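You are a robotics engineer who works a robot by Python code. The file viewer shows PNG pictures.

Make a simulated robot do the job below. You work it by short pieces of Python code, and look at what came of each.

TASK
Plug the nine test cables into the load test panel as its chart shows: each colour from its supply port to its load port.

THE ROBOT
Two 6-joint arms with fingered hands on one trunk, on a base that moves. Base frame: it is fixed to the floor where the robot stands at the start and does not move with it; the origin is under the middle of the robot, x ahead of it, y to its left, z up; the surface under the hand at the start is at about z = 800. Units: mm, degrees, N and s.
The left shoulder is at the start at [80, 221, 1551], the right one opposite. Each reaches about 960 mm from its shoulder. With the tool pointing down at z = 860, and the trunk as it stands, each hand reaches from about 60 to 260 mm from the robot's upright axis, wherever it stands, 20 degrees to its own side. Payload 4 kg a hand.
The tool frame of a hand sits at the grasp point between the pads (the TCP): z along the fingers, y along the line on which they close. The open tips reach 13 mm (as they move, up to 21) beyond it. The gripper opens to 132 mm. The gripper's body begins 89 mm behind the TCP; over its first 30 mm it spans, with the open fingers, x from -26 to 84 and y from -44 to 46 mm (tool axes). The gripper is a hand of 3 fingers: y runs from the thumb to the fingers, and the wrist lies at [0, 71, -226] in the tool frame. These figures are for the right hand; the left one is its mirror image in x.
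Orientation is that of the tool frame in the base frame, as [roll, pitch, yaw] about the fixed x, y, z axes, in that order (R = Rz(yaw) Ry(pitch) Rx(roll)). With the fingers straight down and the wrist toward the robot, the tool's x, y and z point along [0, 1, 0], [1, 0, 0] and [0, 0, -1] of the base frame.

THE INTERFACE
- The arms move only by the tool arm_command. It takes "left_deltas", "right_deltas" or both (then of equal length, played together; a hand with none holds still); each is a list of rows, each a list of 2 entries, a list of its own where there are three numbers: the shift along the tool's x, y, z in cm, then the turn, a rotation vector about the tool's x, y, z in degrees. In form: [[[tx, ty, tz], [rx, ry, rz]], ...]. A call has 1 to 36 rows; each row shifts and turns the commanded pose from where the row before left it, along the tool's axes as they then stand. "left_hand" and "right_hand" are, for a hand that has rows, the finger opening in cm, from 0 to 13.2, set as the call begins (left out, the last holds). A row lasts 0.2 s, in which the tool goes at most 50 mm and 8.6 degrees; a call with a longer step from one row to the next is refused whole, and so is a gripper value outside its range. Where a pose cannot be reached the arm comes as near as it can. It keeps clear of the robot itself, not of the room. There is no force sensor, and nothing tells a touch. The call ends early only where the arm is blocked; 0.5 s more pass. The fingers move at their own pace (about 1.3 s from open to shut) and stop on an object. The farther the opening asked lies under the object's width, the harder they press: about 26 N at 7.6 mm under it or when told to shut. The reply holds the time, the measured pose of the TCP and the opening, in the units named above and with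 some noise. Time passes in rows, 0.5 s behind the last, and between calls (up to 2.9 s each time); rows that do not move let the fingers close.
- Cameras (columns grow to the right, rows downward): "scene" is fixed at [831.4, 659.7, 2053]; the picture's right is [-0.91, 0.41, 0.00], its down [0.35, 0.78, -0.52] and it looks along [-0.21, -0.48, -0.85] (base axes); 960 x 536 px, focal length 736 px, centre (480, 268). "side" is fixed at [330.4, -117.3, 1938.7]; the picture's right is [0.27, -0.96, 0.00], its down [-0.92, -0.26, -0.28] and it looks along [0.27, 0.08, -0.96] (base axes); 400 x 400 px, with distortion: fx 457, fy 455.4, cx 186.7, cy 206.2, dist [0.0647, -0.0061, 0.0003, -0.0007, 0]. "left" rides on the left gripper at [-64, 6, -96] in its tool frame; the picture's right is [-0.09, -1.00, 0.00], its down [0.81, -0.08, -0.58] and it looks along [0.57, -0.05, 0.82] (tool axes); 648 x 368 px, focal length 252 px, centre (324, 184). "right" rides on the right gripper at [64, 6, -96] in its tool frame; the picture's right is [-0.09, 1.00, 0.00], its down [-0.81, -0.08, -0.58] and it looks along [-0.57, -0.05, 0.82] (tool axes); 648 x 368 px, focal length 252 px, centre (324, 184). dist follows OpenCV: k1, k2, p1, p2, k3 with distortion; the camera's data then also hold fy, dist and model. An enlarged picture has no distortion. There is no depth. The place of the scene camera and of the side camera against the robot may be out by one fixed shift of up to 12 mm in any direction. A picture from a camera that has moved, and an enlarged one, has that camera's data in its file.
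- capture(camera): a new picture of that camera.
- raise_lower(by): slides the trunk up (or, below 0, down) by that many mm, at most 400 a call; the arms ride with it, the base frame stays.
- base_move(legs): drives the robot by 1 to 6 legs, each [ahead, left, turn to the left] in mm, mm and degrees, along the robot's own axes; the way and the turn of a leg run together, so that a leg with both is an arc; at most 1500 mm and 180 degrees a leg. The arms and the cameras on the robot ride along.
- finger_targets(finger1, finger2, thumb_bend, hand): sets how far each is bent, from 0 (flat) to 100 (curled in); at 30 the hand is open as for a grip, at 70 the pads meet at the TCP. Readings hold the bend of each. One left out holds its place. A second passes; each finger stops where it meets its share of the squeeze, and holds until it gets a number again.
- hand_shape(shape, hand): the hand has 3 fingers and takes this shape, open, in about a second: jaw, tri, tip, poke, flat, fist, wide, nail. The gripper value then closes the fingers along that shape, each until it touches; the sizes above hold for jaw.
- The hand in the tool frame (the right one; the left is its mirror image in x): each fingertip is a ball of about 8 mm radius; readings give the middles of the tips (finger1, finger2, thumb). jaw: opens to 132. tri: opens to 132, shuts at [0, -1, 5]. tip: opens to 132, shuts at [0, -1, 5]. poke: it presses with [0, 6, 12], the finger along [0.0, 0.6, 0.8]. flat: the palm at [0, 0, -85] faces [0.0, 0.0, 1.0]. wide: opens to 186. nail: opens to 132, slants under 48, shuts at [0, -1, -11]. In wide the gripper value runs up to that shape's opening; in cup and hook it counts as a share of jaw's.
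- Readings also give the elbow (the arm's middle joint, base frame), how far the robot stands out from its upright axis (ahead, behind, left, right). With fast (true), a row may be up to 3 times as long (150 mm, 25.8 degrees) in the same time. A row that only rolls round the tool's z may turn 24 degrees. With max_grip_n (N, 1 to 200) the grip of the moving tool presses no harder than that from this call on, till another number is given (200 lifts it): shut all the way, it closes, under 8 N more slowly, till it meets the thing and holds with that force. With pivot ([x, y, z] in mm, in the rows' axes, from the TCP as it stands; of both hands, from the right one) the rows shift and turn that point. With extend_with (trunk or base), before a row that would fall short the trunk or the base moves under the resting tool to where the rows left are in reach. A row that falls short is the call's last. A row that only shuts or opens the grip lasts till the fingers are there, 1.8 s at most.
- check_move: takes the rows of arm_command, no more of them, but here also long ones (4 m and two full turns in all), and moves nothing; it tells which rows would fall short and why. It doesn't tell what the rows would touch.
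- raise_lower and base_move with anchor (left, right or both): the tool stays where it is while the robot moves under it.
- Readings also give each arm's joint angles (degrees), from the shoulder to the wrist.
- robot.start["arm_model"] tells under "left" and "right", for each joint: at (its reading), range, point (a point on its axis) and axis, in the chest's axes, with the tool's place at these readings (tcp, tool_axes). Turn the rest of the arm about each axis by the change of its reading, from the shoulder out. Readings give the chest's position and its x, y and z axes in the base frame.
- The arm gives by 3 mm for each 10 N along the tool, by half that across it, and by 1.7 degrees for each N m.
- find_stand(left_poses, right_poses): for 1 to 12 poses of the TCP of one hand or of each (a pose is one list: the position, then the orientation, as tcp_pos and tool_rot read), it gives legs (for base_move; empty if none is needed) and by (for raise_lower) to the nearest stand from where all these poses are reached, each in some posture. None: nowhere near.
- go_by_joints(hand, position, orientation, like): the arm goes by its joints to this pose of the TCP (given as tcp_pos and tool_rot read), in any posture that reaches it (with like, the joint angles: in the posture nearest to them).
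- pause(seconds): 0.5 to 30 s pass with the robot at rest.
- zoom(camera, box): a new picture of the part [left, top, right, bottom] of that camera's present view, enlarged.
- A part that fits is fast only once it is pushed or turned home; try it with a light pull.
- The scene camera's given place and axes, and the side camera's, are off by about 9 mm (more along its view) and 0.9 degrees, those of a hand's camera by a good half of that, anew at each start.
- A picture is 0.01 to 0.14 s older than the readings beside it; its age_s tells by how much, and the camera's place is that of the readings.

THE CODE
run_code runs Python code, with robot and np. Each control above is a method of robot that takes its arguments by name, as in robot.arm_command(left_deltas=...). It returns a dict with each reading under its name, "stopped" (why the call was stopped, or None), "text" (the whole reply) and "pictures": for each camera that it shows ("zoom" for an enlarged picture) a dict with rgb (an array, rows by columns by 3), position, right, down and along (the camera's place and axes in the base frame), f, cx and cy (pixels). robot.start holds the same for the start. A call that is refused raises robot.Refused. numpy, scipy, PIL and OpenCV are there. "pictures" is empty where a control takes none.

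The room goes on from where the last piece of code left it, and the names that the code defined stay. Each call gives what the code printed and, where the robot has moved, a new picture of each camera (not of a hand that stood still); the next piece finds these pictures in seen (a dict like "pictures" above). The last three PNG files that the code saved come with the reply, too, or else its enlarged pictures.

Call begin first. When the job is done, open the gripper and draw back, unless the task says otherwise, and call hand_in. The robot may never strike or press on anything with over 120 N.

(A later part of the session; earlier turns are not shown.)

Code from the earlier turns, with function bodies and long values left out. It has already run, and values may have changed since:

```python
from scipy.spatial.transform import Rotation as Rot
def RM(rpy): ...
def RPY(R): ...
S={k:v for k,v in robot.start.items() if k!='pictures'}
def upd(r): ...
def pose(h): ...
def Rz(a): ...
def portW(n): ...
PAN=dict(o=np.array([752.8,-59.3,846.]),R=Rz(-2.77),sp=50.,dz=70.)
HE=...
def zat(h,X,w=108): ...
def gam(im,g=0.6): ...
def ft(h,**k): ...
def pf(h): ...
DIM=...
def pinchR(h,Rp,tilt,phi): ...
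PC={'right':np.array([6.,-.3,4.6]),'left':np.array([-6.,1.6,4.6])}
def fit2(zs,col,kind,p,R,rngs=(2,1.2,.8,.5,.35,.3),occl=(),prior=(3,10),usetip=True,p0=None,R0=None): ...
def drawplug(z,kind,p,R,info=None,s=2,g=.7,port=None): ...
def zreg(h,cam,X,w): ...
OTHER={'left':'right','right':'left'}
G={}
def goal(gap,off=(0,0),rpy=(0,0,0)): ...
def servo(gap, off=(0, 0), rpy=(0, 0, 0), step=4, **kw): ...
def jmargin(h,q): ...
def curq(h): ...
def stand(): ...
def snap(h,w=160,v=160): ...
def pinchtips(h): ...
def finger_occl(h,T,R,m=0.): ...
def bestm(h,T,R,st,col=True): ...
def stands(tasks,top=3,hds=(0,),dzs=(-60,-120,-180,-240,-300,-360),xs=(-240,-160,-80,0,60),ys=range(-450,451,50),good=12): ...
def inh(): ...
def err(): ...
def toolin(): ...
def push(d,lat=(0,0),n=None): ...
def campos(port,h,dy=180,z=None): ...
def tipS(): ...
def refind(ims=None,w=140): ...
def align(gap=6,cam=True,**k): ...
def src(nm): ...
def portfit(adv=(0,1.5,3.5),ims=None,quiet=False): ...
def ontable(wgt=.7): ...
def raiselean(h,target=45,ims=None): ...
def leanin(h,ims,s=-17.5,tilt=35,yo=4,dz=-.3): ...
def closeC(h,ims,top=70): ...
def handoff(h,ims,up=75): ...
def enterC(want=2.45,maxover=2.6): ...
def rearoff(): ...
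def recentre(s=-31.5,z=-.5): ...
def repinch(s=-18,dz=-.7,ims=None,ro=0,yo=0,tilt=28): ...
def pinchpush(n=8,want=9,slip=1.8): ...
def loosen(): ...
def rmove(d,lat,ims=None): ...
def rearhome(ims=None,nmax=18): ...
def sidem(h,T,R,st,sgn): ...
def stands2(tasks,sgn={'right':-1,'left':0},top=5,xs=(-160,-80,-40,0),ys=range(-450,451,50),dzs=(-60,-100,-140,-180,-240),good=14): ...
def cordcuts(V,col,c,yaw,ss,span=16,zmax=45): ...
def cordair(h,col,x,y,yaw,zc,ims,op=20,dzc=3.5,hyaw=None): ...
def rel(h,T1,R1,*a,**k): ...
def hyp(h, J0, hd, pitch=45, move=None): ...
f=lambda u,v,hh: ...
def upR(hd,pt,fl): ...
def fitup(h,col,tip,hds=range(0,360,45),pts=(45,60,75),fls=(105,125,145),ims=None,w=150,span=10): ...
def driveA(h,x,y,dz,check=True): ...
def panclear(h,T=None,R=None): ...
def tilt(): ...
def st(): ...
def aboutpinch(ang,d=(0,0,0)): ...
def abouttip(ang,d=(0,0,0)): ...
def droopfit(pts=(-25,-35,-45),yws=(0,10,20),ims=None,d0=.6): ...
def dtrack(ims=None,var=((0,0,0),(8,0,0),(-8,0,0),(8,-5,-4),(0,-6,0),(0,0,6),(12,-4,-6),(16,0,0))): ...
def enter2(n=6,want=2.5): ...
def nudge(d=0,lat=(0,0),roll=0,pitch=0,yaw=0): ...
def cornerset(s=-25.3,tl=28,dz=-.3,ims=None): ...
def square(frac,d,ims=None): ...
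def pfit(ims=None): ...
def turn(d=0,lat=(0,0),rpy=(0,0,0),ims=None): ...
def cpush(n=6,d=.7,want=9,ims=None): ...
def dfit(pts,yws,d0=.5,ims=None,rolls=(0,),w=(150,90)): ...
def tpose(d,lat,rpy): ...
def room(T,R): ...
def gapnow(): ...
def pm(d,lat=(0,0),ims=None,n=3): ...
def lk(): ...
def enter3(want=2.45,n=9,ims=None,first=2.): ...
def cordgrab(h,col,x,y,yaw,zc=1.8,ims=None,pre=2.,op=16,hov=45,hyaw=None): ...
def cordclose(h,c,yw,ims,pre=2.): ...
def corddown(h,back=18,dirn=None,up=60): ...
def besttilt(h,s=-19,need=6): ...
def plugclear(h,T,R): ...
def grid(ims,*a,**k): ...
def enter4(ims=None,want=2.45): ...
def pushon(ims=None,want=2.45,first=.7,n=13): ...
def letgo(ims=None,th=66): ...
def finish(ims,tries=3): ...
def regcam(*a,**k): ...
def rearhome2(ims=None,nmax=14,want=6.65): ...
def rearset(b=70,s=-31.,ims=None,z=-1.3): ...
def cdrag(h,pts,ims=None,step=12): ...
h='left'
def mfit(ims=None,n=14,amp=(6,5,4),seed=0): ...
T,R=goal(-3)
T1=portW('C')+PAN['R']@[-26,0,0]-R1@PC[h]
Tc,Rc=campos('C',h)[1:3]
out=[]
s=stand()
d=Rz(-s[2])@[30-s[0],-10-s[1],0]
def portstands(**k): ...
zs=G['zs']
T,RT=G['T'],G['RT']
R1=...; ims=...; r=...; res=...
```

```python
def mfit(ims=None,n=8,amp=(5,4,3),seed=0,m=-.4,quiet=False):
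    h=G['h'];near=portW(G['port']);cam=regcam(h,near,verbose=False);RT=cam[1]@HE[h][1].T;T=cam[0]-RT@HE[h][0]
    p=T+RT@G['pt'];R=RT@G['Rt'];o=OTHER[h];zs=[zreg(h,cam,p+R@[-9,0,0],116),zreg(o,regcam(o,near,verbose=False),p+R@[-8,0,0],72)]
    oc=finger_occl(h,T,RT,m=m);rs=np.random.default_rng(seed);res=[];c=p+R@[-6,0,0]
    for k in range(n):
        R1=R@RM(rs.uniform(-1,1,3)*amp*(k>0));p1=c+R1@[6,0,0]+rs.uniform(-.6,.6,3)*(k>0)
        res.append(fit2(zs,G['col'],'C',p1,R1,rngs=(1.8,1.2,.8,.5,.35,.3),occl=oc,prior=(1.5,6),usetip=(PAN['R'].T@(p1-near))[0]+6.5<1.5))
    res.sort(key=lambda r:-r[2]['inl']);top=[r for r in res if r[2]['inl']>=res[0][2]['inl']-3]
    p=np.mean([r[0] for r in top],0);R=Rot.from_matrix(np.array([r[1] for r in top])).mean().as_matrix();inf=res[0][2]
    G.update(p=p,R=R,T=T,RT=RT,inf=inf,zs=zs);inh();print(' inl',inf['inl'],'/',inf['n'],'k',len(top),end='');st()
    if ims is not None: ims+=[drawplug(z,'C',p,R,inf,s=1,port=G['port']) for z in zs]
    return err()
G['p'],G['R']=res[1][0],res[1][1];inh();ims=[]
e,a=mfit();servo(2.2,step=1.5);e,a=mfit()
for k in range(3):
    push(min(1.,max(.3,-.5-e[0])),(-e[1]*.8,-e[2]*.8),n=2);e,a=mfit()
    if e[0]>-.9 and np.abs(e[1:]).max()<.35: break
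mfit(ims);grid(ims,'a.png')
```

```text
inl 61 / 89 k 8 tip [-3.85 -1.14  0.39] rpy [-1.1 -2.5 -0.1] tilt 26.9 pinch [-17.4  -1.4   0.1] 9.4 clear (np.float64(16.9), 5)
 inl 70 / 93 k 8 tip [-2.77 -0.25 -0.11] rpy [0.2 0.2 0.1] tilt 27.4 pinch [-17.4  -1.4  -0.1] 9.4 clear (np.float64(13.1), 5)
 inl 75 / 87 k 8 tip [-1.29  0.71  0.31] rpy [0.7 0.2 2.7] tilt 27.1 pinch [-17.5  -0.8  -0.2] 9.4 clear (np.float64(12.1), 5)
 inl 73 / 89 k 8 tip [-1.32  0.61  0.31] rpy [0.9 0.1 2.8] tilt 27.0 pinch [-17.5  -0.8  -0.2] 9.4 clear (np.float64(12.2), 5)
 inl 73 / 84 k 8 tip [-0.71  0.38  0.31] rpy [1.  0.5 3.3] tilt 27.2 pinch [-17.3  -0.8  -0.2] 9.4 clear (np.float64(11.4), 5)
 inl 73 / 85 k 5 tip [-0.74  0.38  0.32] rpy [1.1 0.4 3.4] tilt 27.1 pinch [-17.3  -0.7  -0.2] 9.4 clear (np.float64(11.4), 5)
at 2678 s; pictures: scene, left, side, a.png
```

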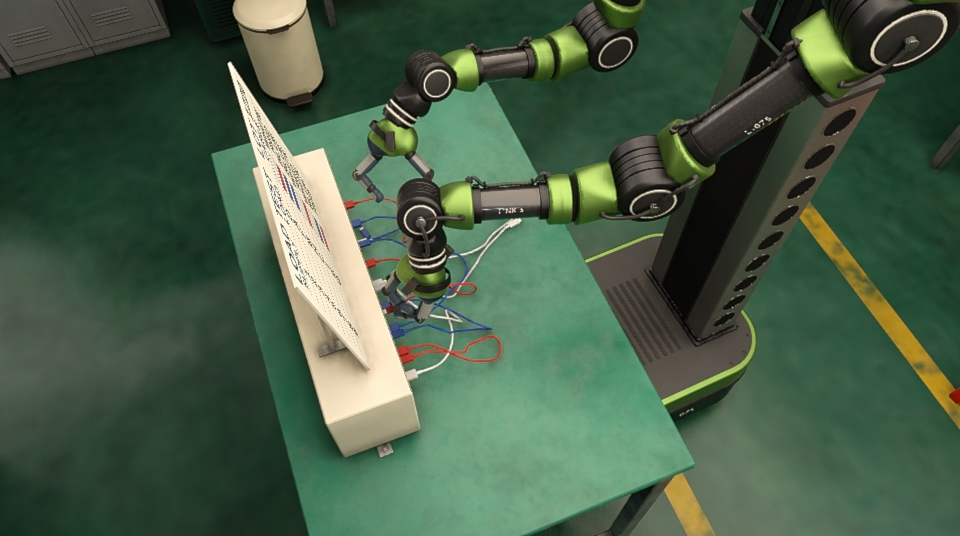

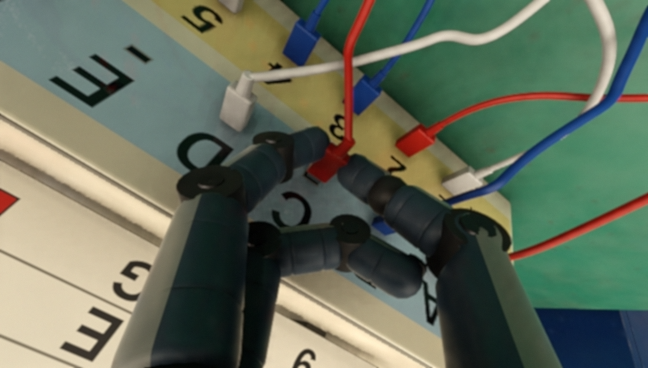

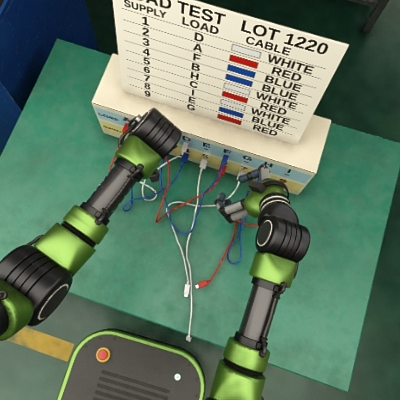

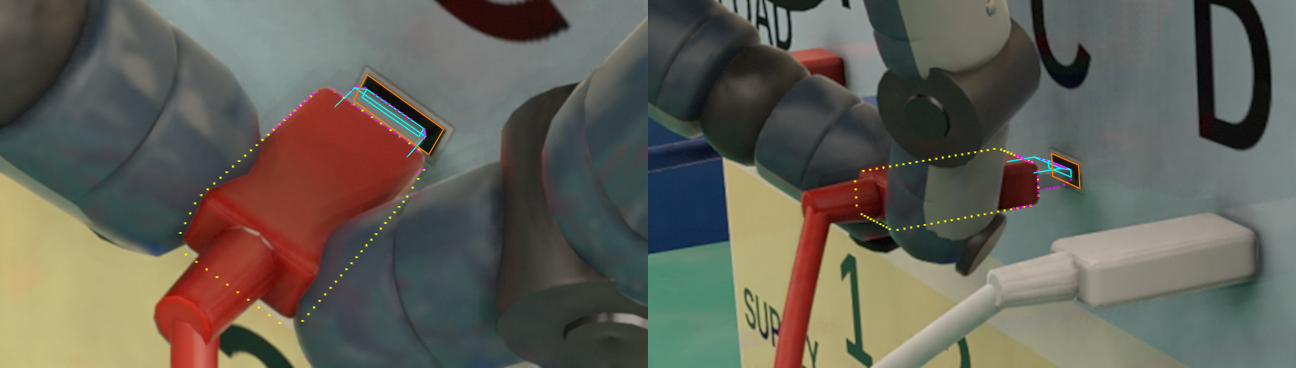

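```python
def nud(d=0,lat=(0,0),rpy=(0,0,0)):
    h=G['h'];c=G['p']+G['R']@[6.5,0,0];Q=Rot.from_rotvec(PAN['R']@np.array(rpy,float),degrees=True).as_matrix()
    rel(h,c+Q@(G['T']-c)+PAN['R']@[d,*lat],Q@G['RT'],step=1.,astep=1.5);return mfit()
def pfit(ims=None):
    h=G['h'];near=portW(G['port']);zs=[];best=None;e,a=err()
    for k in(h,OTHER[h]):
        cam=regcam(k,near,verbose=False);zs.append(zreg(k,cam,near-PAN['R'][:,0]*16,116 if k==h else 72))
    T,RT=zs[0]['T'];oc=finger_occl(h,T,RT,m=-.4);mid=PAN['R'].T@(T+RT@np.mean(pinchtips(h),0)-near);g=np.array([0,np.degrees(np.arctan2(mid[2],-mid[0])),np.degrees(np.arctan2(-mid[1],-mid[0]))]);d0=np.clip(e[0],.3,7)
    C=[(a,d0),(g,d0),(g,d0+1.2),(g+[6,0,0],d0),(g-[6,0,0],d0),(g+[0,0,4],d0),(g-[0,0,4],d0),(g+[0,4,0],d0),(g-[0,4,0],d0),(np.zeros(3),min(7,d0+3))]
    for v,d in C:
        R=PAN['R']@RM(v);r=fit2(zs,G['col'],'C',near+R[:,0]*(d-6.5),R,rngs=(1.8,1.2,.8,.5,.35,.3),occl=oc,prior=(1.2,6),usetip=False)
        m=PAN['R'].T@(r[0]+r[1][:,0]*6.5-near);sc=r[2]['inl']-25*max(0,np.abs(m[1:]).max()-.5)
        if best is None or sc>best[0]: best=(sc,r)
    p,R,inf=best[1];G.update(p=p,R=R,T=T,RT=RT,inf=inf,zs=zs);inh();e,a=err()
    print(' inl',inf['inl'],'tip',np.round(e,2),'rpy',np.round(a,1),'tips',np.round(tipS(),1).tolist(),S[h+'_grip_width'])
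    if ims is not None: ims+=[drawplug(z,'C',p,R,inf,s=1) for z in zs]
    return e,a
ims=[];e,a=nud(0,(-.3,-.25),(-.8,0,-2.8))
for k in range(3):
    if np.abs(e[1:]).max()<.3 and e[0]>-1: break
    e,a=nud(.25 if e[0]<-.6 else 0,(-e[1]*.9,-e[2]*.9))
if np.abs(e[1:]).max()<.45 and np.abs(a).max()<4:
    G['t0']=toolin();G['cum']=0;G['lat']=np.zeros(2);G['over']=0
    ok=pushon(ims,2.45,1.8);print(ok)
grid(ims,'a.png')
```

```text
inl 60 / 80 k 5 tip [-0.48  0.59  0.04] rpy [1.7 0.9 2. ] tilt 27.7 pinch [-17.7  -0.7  -0.7] 9.4 clear (np.float64(12.6), 5)
 inl 60 / 81 k 6 tip [-0.5   0.59  0.  ] rpy [1.8 1.  2.2] tilt 27.9 pinch [-17.7  -0.6  -0.7] 9.4 clear (np.float64(12.6), 5)
 inl 61 / 79 k 7 tip [-0.49  0.56  0.02] rpy [1.9 1.  2.2] tilt 27.8 pinch [-17.6  -0.6  -0.7] 9.4 clear (np.float64(12.6), 5)
 inl 74 / 86 k 6 tip [-0.64 -0.07  0.33] rpy [ 0.7 -0.6  2.6] tilt 26.0 pinch [-17.3  -0.7  -0.4] 9.4 clear (np.float64(12.1), 5)
 cum 1.8 over 1.5 tip [-0.36 -0.29 -0.04] rpy [1.1 0.2 3.1] pinch [-17.3  -0.6  -0.9] 9.4 inl 56
 cum 2.8 over 1.2 tip [ 0.73 -0.55 -0.06] rpy [1.  1.2 2.8] pinch [-17.   -0.6  -0.7] 9.4 inl 54
 cum 3.8 over 1.6 tip [ 1.09 -0.5  -0.01] rpy [1.3 1.3 2.8] pinch [-16.8  -0.5  -0.7] 9.4 inl 54
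 cum 4.8 over 2.2 tip [ 1.59 -0.12 -0.39] rpy [-1.1 -1.1  0.8] pinch [-17.   -1.7  -0.5] 9.3 inl 46
 cum 5.8 over 2.8 tip [ 1.83 -0.09 -0.42] rpy [-1.1 -0.   1.2] pinch [-16.8  -1.7  -0.4] 9.3 inl 43
 cum 6.8 over 3.5 tip [ 1.81 -0.13 -0.41] rpy [-0.4 -0.3  1.3] pinch [-16.5  -1.7  -0.6] 9.3 inl 40
 cum 7.5 over 3.7 tip [ 2.55  0.29 -0.44] rpy [-1.6 -2.4  1.1] pinch [-16.8  -1.8  -0.1] 9.2 inl 33
True
at 2684 s; pictures: scene, left, side, a.png
```

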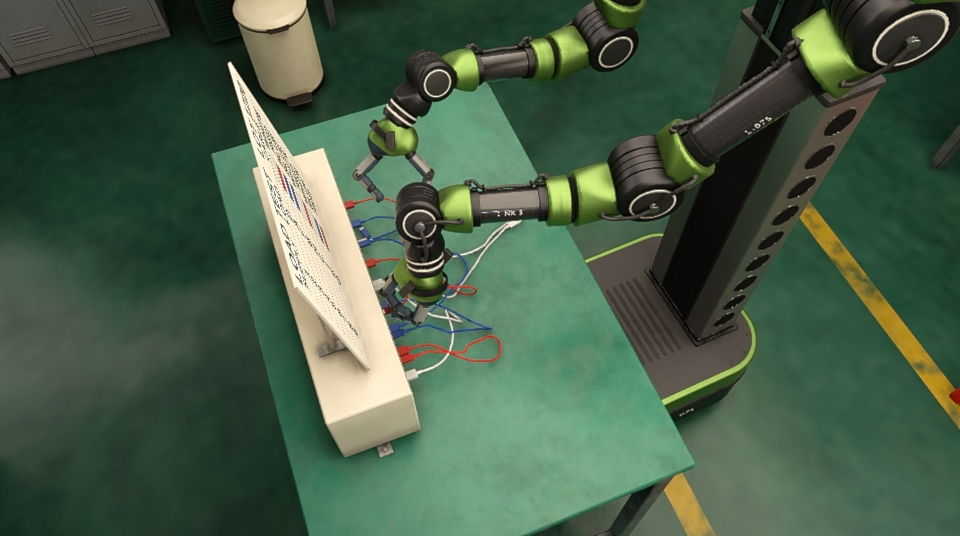

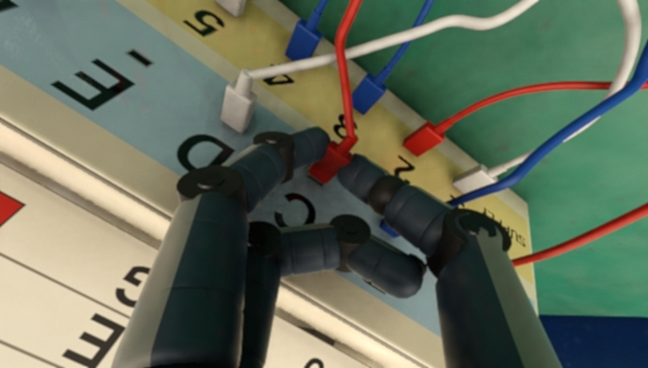

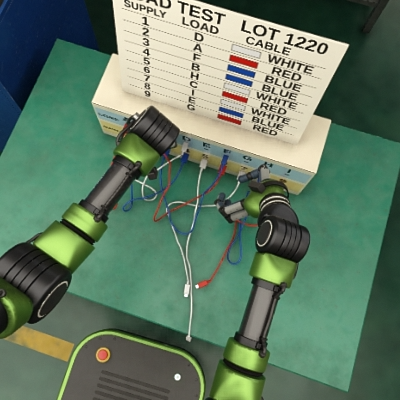

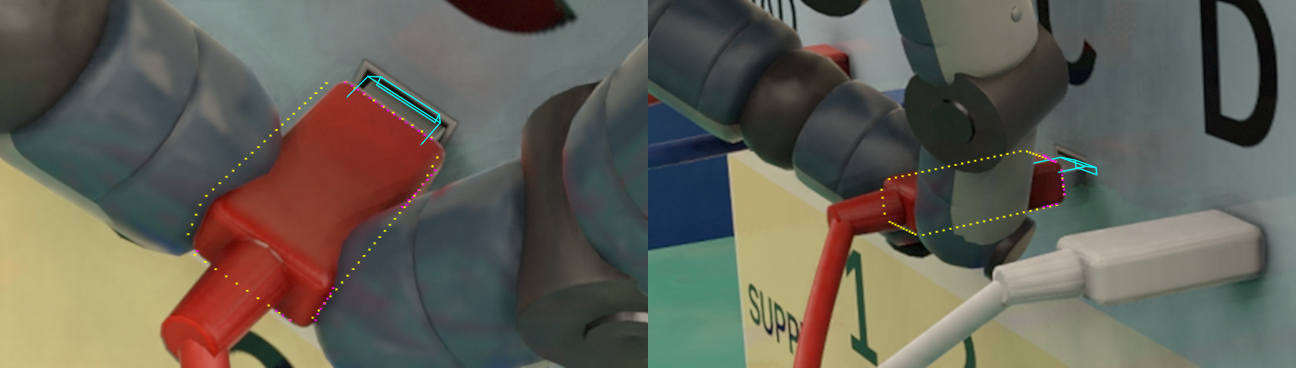

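```python
def wfit(ims=None,n=30,m=-.4,seed=0):
    h=G['h'];near=portW(G['port']);zs=[];e,a=err()
    for k in(h,OTHER[h]):
        cam=regcam(k,near,verbose=False);zs.append(zreg(k,cam,near-PAN['R'][:,0]*14,100 if k==h else 60))
    T,RT=zs[0]['T'];oc=finger_occl(h,T,RT,m=m);rs=np.random.default_rng(seed);res=[]
    for k in range(n):
        R=PAN['R']@RM(rs.uniform(-1,1,3)*(16,7,7));d=e[0]+rs.uniform(-1,1)
        res.append(fit2(zs,G['col'],'C',near+R[:,0]*(d-6.5)+PAN['R']@[0,*rs.uniform(-.6,.6,2)],R,rngs=(1.8,1.2,.8,.5,.35,.3),occl=oc,prior=(1.5,8),usetip=False))
    res.sort(key=lambda r:-r[2]['inl'])
    for r in res[:5]: print('  ',r[2]['n'],r[2]['inl'],np.round(PAN['R'].T@(r[0]+r[1][:,0]*6.5-near),2),np.round(RPY(PAN['R'].T@r[1]),1))
    p,R,inf=res[0];G.update(p=p,R=R,T=T,RT=RT,inf=inf,zs=zs);inh();st()
    if ims is not None: ims+=[drawplug(z,'C',p,R,inf,s=1,port=G['port']) for z in zs]
    return err()
ims=[];wfit(ims);ims+=[gam(z['rgb'])[::-1,::-1] for z in G['zs']];grid(ims,'a.png')
```

```text
56 43 [ 2.26 -0.79 -0.26] [-2.1 -2.1 -0.3]
   56 42 [ 2.33 -0.89 -0.3 ] [-2.6 -2.1 -1. ]
   56 42 [ 2.33 -0.89 -0.3 ] [-2.7 -2.1 -1. ]
   56 41 [ 2.33 -0.89 -0.29] [-2.7 -2.2 -1. ]
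   51 41 [ 2.12 -0.47 -0.21] [-1.3 -1.8  1.6]
 tip [ 2.26 -0.79 -0.26] rpy [-2.1 -2.1 -0.3] tilt 24.5 pinch [-16.5  -1.3  -0.5] 9.2 clear (np.float64(7.5), 5)
at 2684 s; pictures: a.png
```

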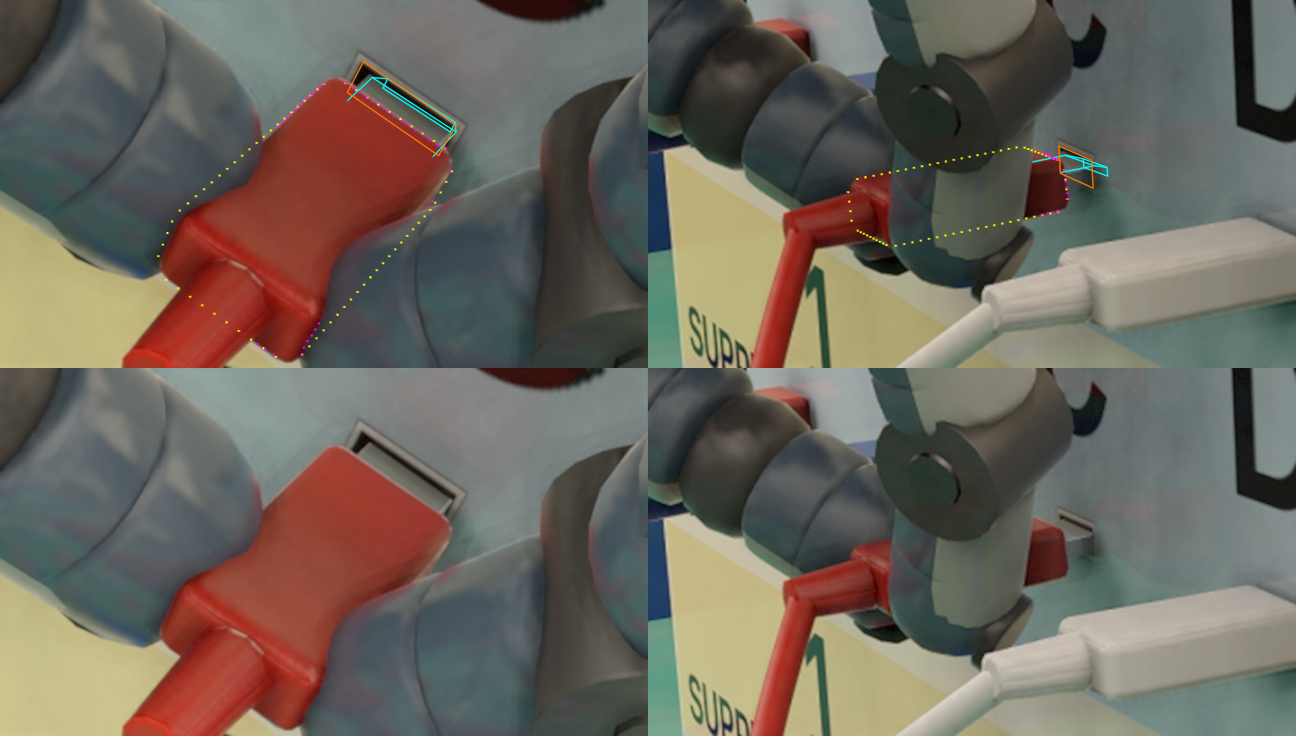

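```python
import inspect
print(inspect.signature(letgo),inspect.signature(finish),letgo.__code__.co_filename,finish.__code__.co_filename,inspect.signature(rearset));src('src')
push(.7,(0,.15),n=2);G['cum']+=.7;G['lat']=G['lat']+[0,.15];ims=[];wfit(ims,n=16);G['over']=G['cum']-(toolin()-G['t0'])[0];print(G['over'],G['lat']);grid(ims,'a.png')
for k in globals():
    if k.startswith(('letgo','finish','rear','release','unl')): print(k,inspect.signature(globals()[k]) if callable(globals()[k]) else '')
```

```text
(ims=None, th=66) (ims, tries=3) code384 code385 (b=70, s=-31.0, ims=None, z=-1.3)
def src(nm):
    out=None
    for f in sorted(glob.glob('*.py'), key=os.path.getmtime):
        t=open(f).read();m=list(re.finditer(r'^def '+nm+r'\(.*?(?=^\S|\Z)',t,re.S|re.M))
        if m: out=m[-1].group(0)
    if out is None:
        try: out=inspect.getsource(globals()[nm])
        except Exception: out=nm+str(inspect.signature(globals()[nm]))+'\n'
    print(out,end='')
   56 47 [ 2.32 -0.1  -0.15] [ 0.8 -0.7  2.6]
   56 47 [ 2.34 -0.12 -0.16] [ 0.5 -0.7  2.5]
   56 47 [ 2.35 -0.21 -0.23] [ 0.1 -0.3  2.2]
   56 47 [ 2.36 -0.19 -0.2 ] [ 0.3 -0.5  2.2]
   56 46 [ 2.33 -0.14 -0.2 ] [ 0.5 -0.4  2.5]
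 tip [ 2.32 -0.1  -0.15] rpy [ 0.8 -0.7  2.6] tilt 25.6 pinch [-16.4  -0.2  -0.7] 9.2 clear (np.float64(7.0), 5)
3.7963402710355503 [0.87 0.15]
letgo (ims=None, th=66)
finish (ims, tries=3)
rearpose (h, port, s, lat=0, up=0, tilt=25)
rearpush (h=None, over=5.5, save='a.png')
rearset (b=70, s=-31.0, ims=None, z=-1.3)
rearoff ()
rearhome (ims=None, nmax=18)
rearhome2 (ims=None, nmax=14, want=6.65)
at 2685 s; pictures: scene, side, a.png
```

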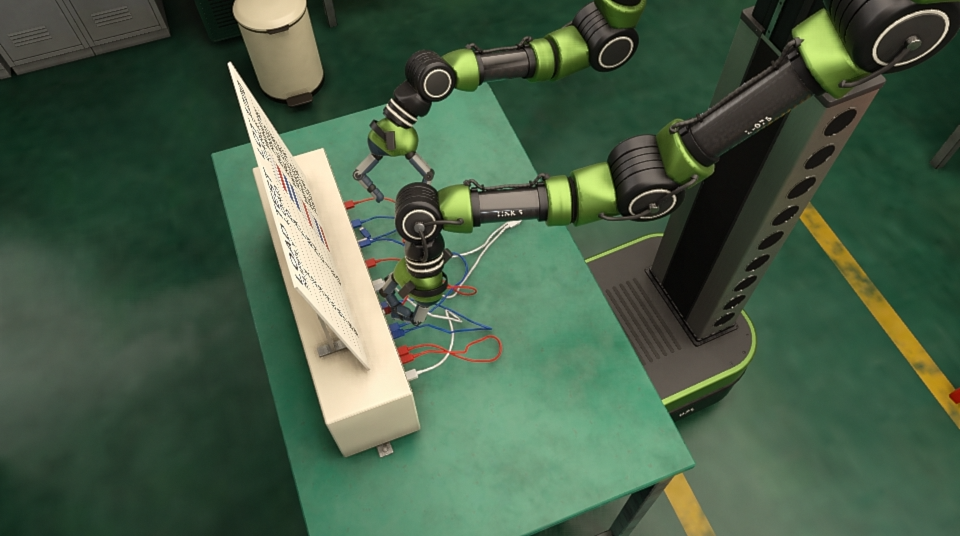

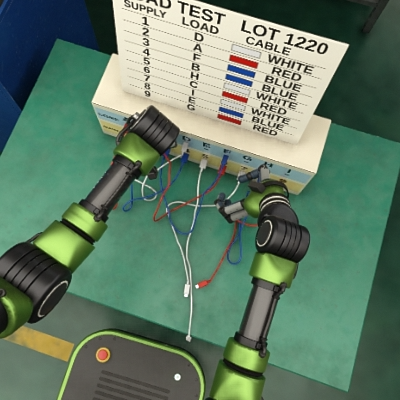

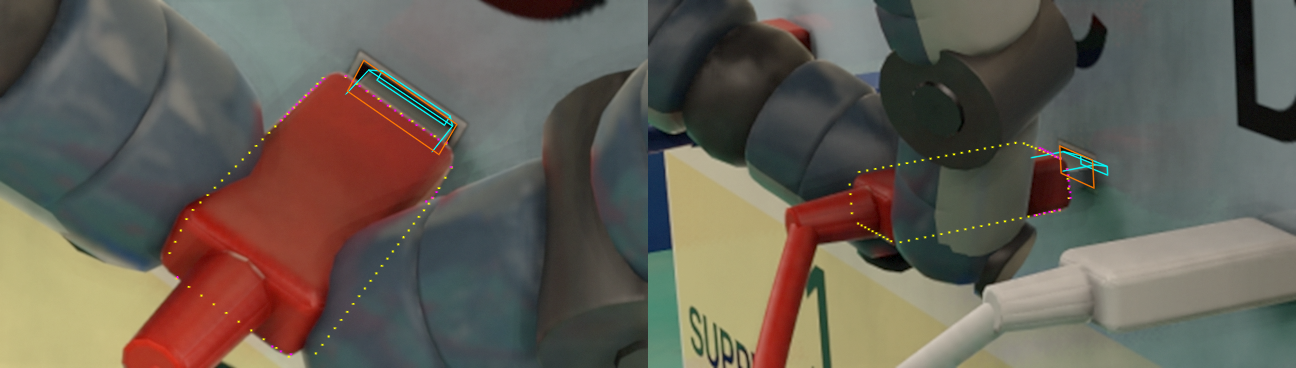

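```python
push(.6,(0,.1),n=2);G['cum']+=.6;G['lat']=G['lat']+[0,.1];ims=[];e,a=wfit(ims,n=12);G['over']=G['cum']-(toolin()-G['t0'])[0];print(G['over'])
if e[0]>2.3: ok=letgo(ims,67);print(ok)
grid(ims,'a.png')
```

```text
56 47 [ 2.61 -0.86 -0.27] [-1.4 -0.5 -0.9]
   56 47 [ 2.6  -0.87 -0.27] [-1.3 -0.5 -0.9]
   53 46 [ 2.37 -0.41 -0.19] [ 0.8 -0.   1.7]
   56 46 [ 2.42 -0.49 -0.15] [ 0.3 -0.4  1.2]
   55 46 [ 2.4  -0.5  -0.16] [ 0.3 -0.3  1.2]
 tip [ 2.61 -0.86 -0.27] rpy [-1.4 -0.5 -0.9] tilt 26.1 pinch [-16.3  -0.8  -0.6] 9.2 clear (np.float64(5.6), 5)
4.0977919739035595
 inl 52 tip [ 4.07 -0.34 -0.51] rpy [-0.  -0.7 -0.4] tips [[-14.7, -17.9, 5.1], [-17.1, 14.6, -1.4]]
True
at 2688 s; pictures: scene, left, side, a.png
```

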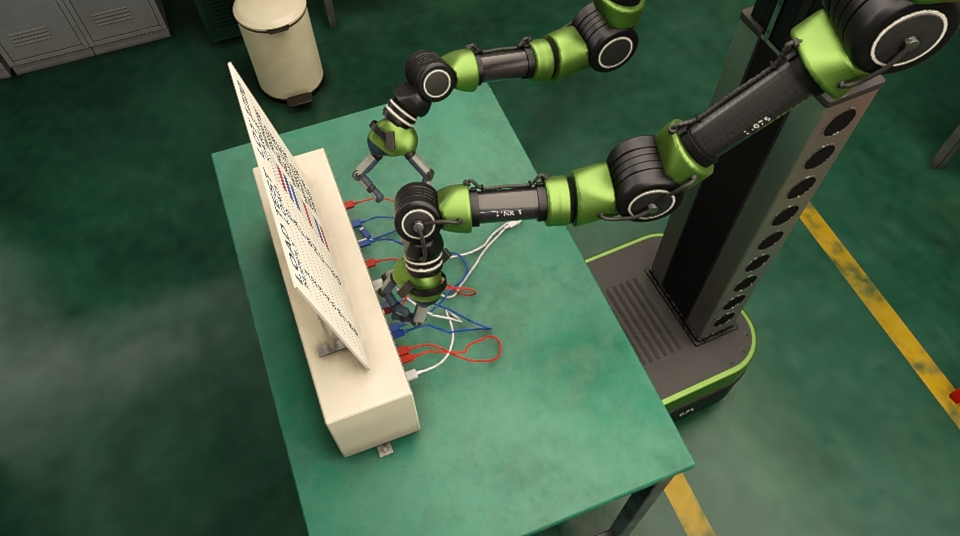

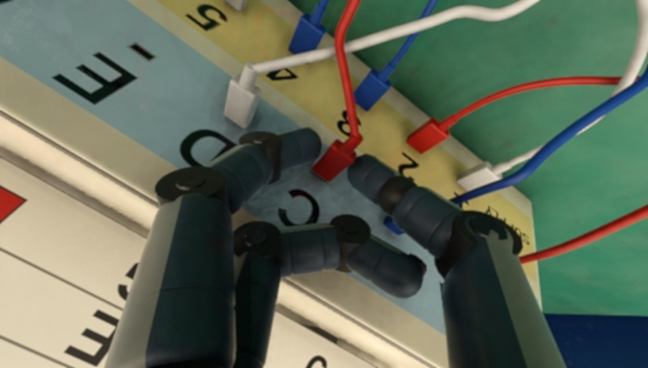

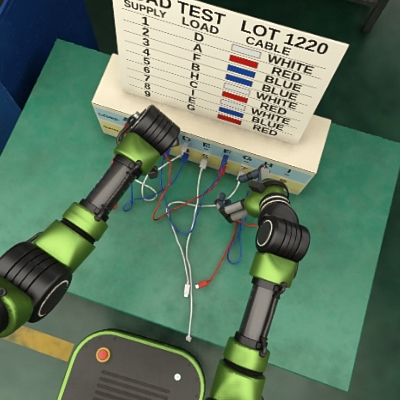

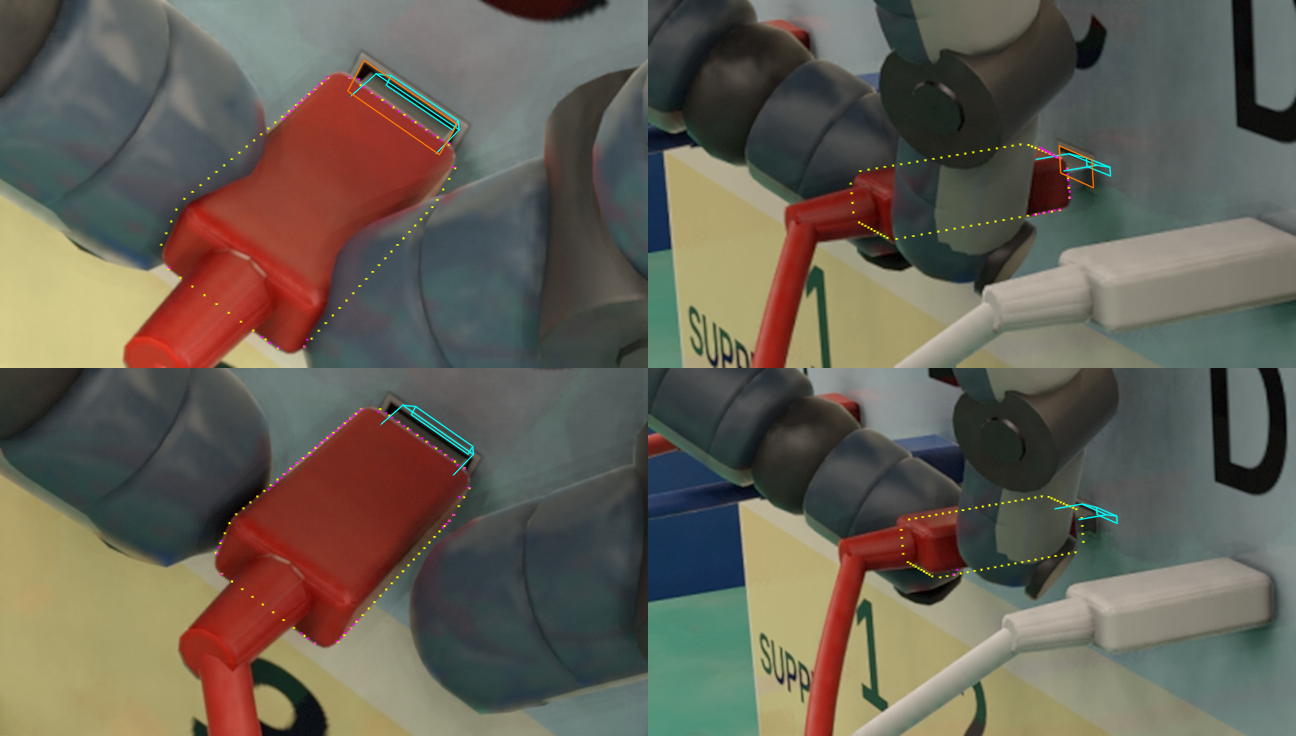

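```python
ims=[];r=finish(ims);print(r);grid(ims[-4:],'a.png')
```

```text
inl 104 tip [ 2.76 -0.61  0.22] rpy [-0.3  0.1 -0.9] tips [[-31.2, -12.0, -2.8], [-32.2, 8.9, 1.2]]
d 2.6 lat [0.  0.1] depth 2.83 rpy [-0.8  0.4 -2.7] tips [-31.3   1.4  -3.2] inl 97 over 0.6 gap 10.9
False
at 2695 s; pictures: scene, left, side, a.png
```

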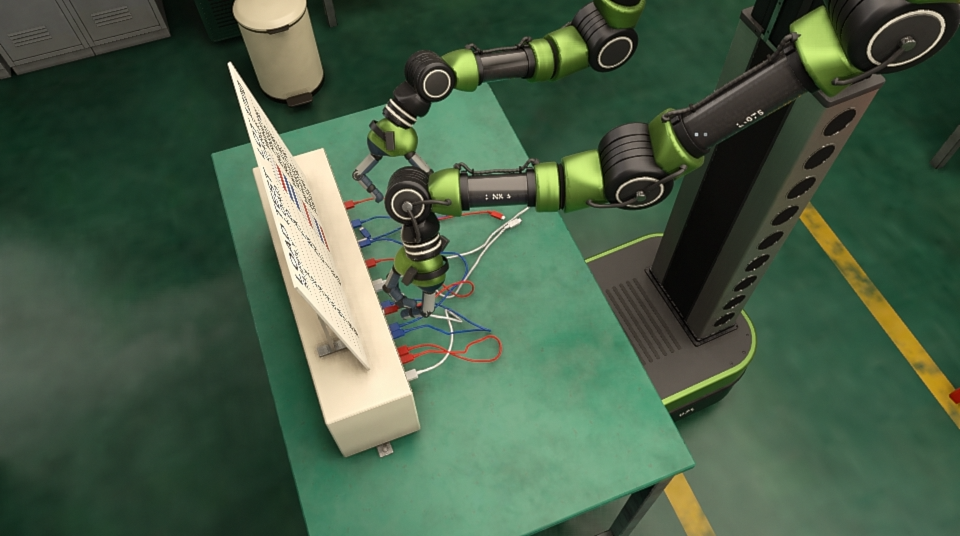

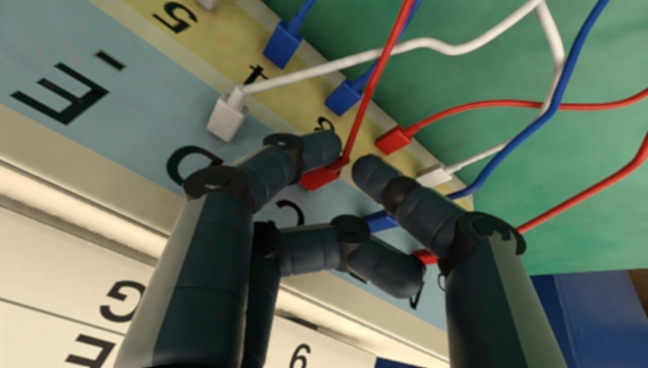

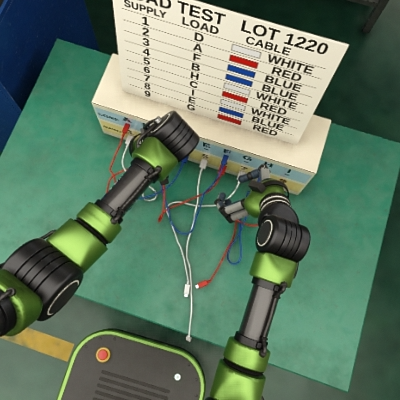

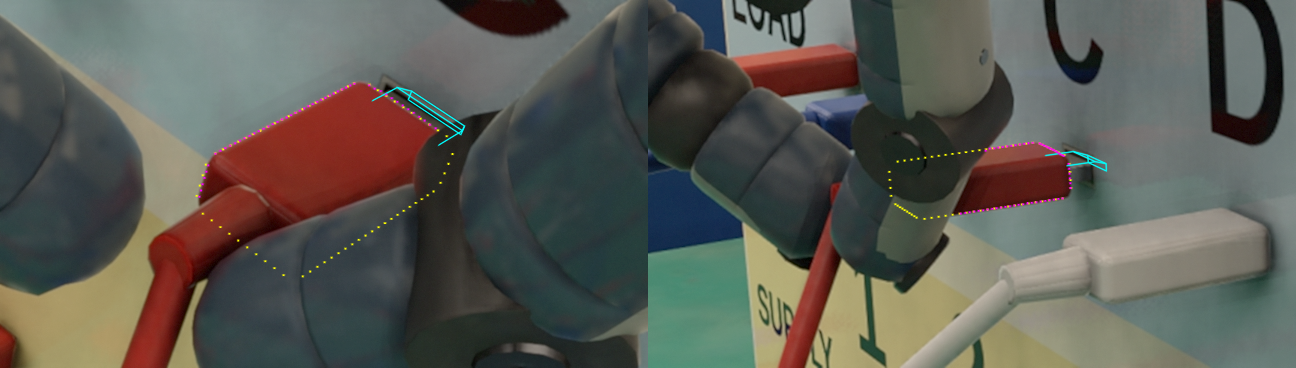

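```python
pf(h);print(np.round(tipS(),1),np.round(curq(h)),plugclear(h,*pose(h)));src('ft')
ims=[snap(h,330,190)];z=zat('right',portW('C')+[-30,25,0],130);ims.append(gam(z['rgb'])[::-1,::-1]);grid(ims,'a.png')
```

```text
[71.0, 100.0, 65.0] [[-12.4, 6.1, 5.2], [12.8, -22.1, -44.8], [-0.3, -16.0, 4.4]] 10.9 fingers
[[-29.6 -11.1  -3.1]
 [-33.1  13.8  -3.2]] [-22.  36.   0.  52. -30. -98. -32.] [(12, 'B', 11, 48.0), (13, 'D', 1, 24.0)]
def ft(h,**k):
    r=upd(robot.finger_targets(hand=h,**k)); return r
at 2695 s; pictures: a.png
```

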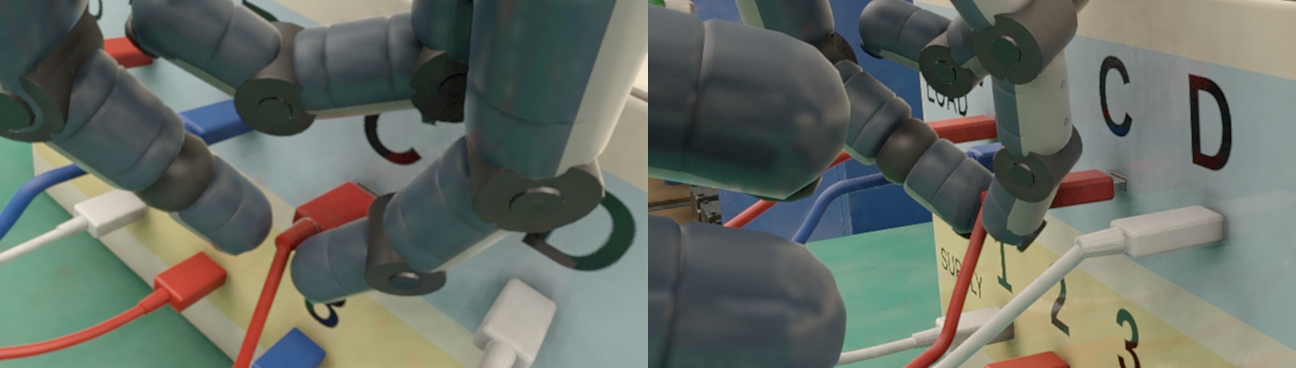

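```python
ims=[];push(-1.5,(0,0),n=2);ft(h,finger1=66,thumb_bend=66);portfit(adv=(0,));rearset(z=-.5,ims=ims);print(np.round(tipS(),1));grid(ims,'a.png')
```

```text
inl 97 tip [ 2.74 -0.26 -0.04] rpy [ 0.  -0.  -1.7] tips [[-26.5, -17.7, 0.2], [-34.1, 14.4, -2.1]]
 inl 109 tip [ 2.67 -0.55  0.19] rpy [-0.6 -1.4 -2.6] tips [[-30.6, -11.6, -0.7], [-31.2, 10.8, -0.5]]
[[-30.6 -11.6  -0.7]
 [-31.2  10.8  -0.5]]
at 2700 s; pictures: scene, left, side, a.png
```

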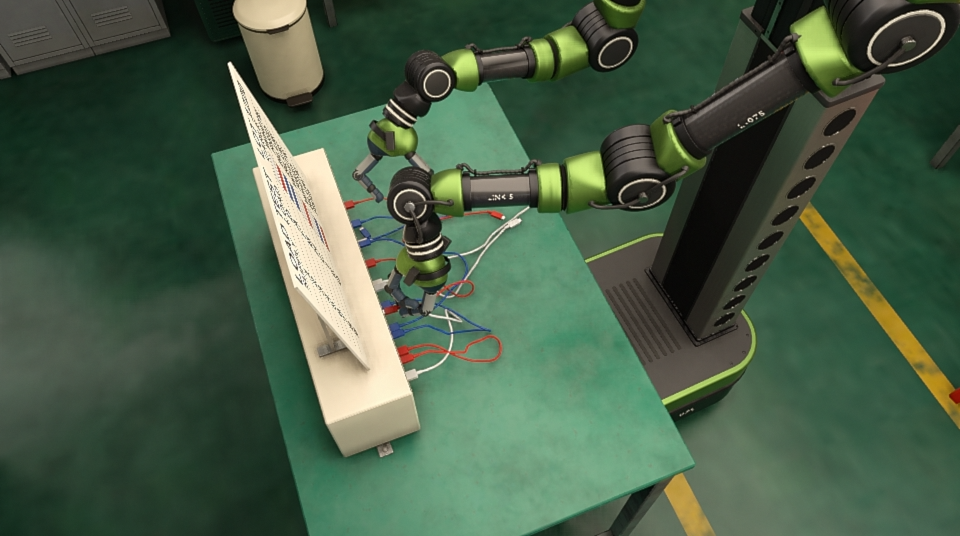

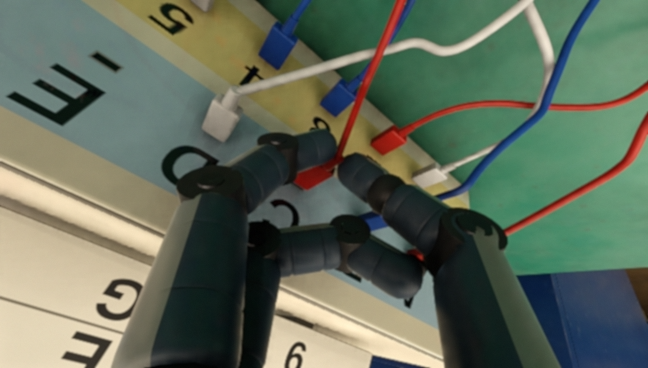

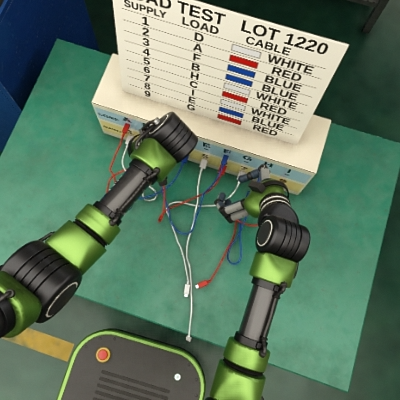

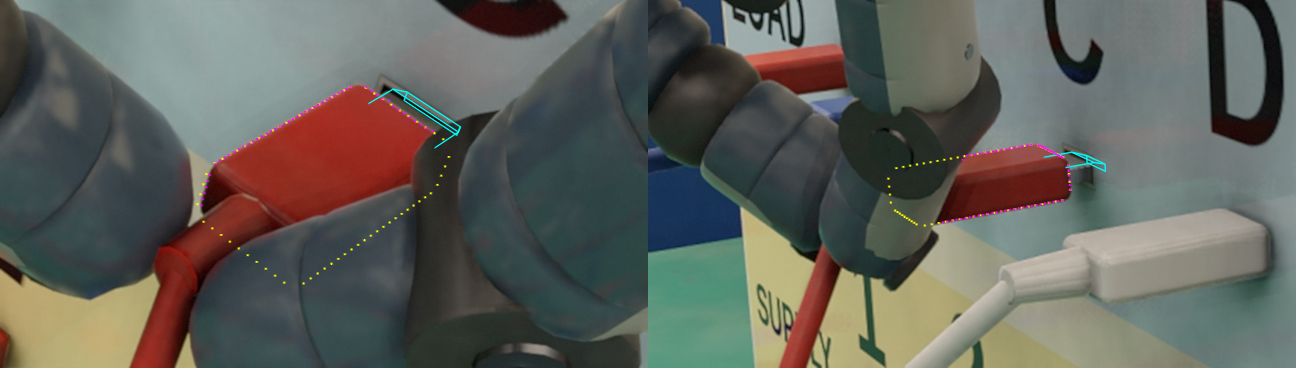

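```python
ims=[];pf(h);ok=rearhome2(ims);print(ok);pf(h)
if ok: ims+=rearoff()
grid(ims,'a.png')
```

```text
[70.0, 100.0, 70.0] [[-12.3, 9.1, 4.8], [12.8, -22.1, -44.8], [0.5, -9.2, 4.9]] 6.2 fingers
d 2.6 lat [-0.8  0.3] depth 2.57 rpy [-0.6  0.8  0.2] tips [-29.5  -0.1  -1.4] inl 103 over 0.9 gap 5.1
d 1.7 lat [0.  0.1] depth 3.07 rpy [-2.5 -3.3 -6.5] tips [-30.2  -2.7   2.6] inl 97 over 1.5 gap 5.2
False
[71.0, 100.0, 70.0] [[-12.4, 5.2, 3.7], [12.8, -22.1, -44.8], [0.2, -10.9, 4.5]] 5.2 fingers
at 2702 s; pictures: scene, left, side, a.png
```

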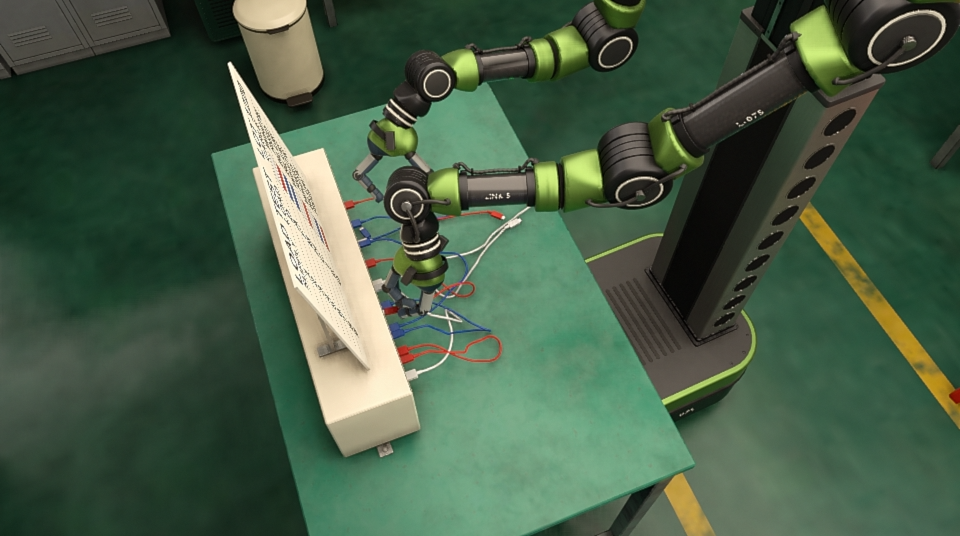

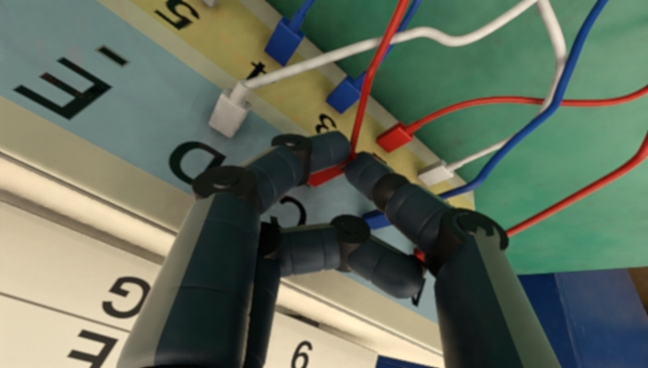

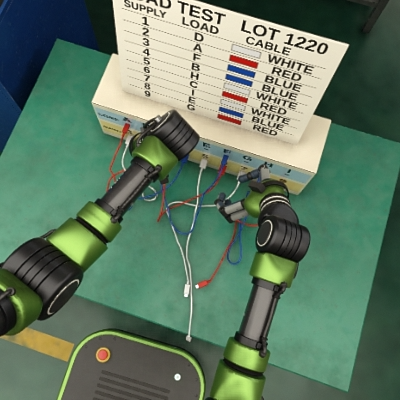

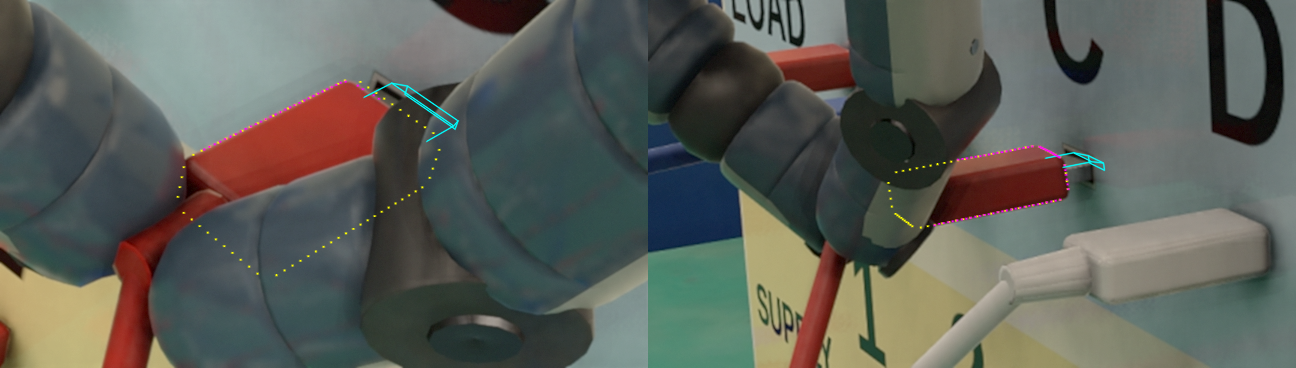

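```python
ims=[];e,a=rmove(0,(-1.2,.2));pf(h);print(np.round(tipS(),1))
e,a=rmove(0,(np.clip(a[2]*.25,-1.2,1.2),np.clip(-a[1]*.15,-.3,.8)),ims=ims);pf(h);print(np.round(tipS(),1));grid(ims,'a.png')
```

```text
d 0.0 lat [-1.2  0.2] depth 2.78 rpy [ 1.6 -4.5 -1.9] tips [-29.5   0.    1.7] inl 104 over 1.8 gap 4.1
[71.0, 100.0, 70.0] [[-11.8, 5.0, 5.8], [12.8, -22.1, -44.8], [0.3, -10.2, 5.0]] 4.1 fingers
[[-29.8  -9.7   1.3]
 [-29.2   9.7   2.1]]
d 0.0 lat [-0.5  0.7] depth 2.80 rpy [ 1.7 -4.4 -1.6] tips [-29.5   0.1   1.7] inl 103 over 1.8 gap 4.1
[71.0, 100.0, 70.0] [[-11.8, 5.0, 5.8], [12.8, -22.1, -44.8], [0.3, -10.2, 5.0]] 4.1 fingers
[[-29.8  -9.7   1.3]
 [-29.1   9.8   2. ]]
at 2704 s; pictures: scene, side, a.png
```

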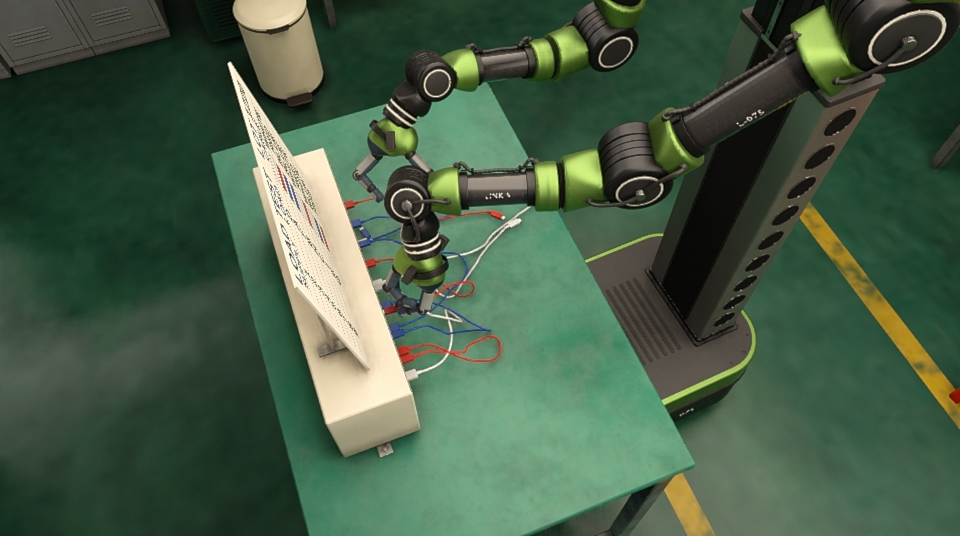

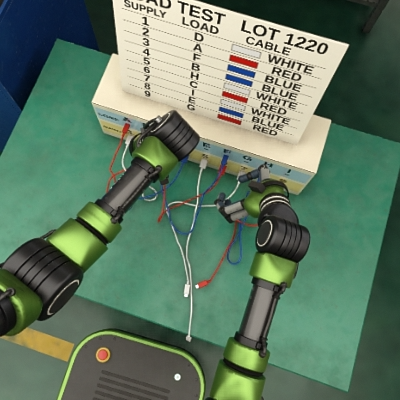

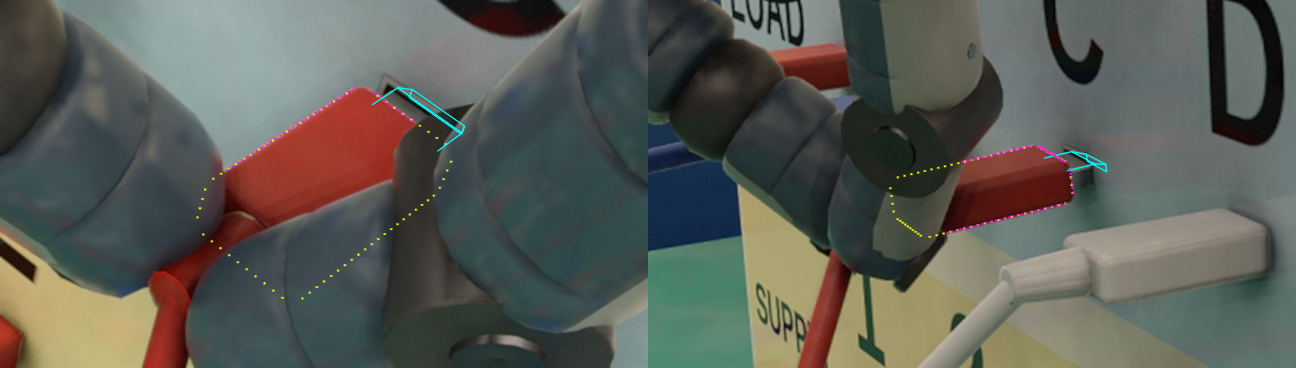

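```python
ims=[];push(-1.6,(0,0),n=2);ft(h,finger1=66,thumb_bend=67);portfit(adv=(0,));rearset(b=69,z=-1.3,ims=ims);pf(h);print(np.round(tipS(),1));grid(ims,'a.png')
```

```text
inl 93 tip [ 2.69 -0.47  0.04] rpy [ 1.5 -1.7  0.5] tips [[-24.7, -17.4, 2.4], [-31.6, 14.0, 0.5]]
 inl 101 tip [ 2.84 -0.41  0.16] rpy [ 1.  -2.9 -0.6] tips [[-30.8, -13.1, -0.1], [-33.5, 11.2, 0.1]]
[69.0, 100.0, 69.0] [[-12.0, 10.4, 4.4], [12.8, -22.1, -44.8], [0.0, -10.9, 3.1]] 8.4 fingers
[[-30.8 -13.1  -0.1]
 [-33.5  11.2   0.1]]
at 2708 s; pictures: scene, left, side, a.png
```

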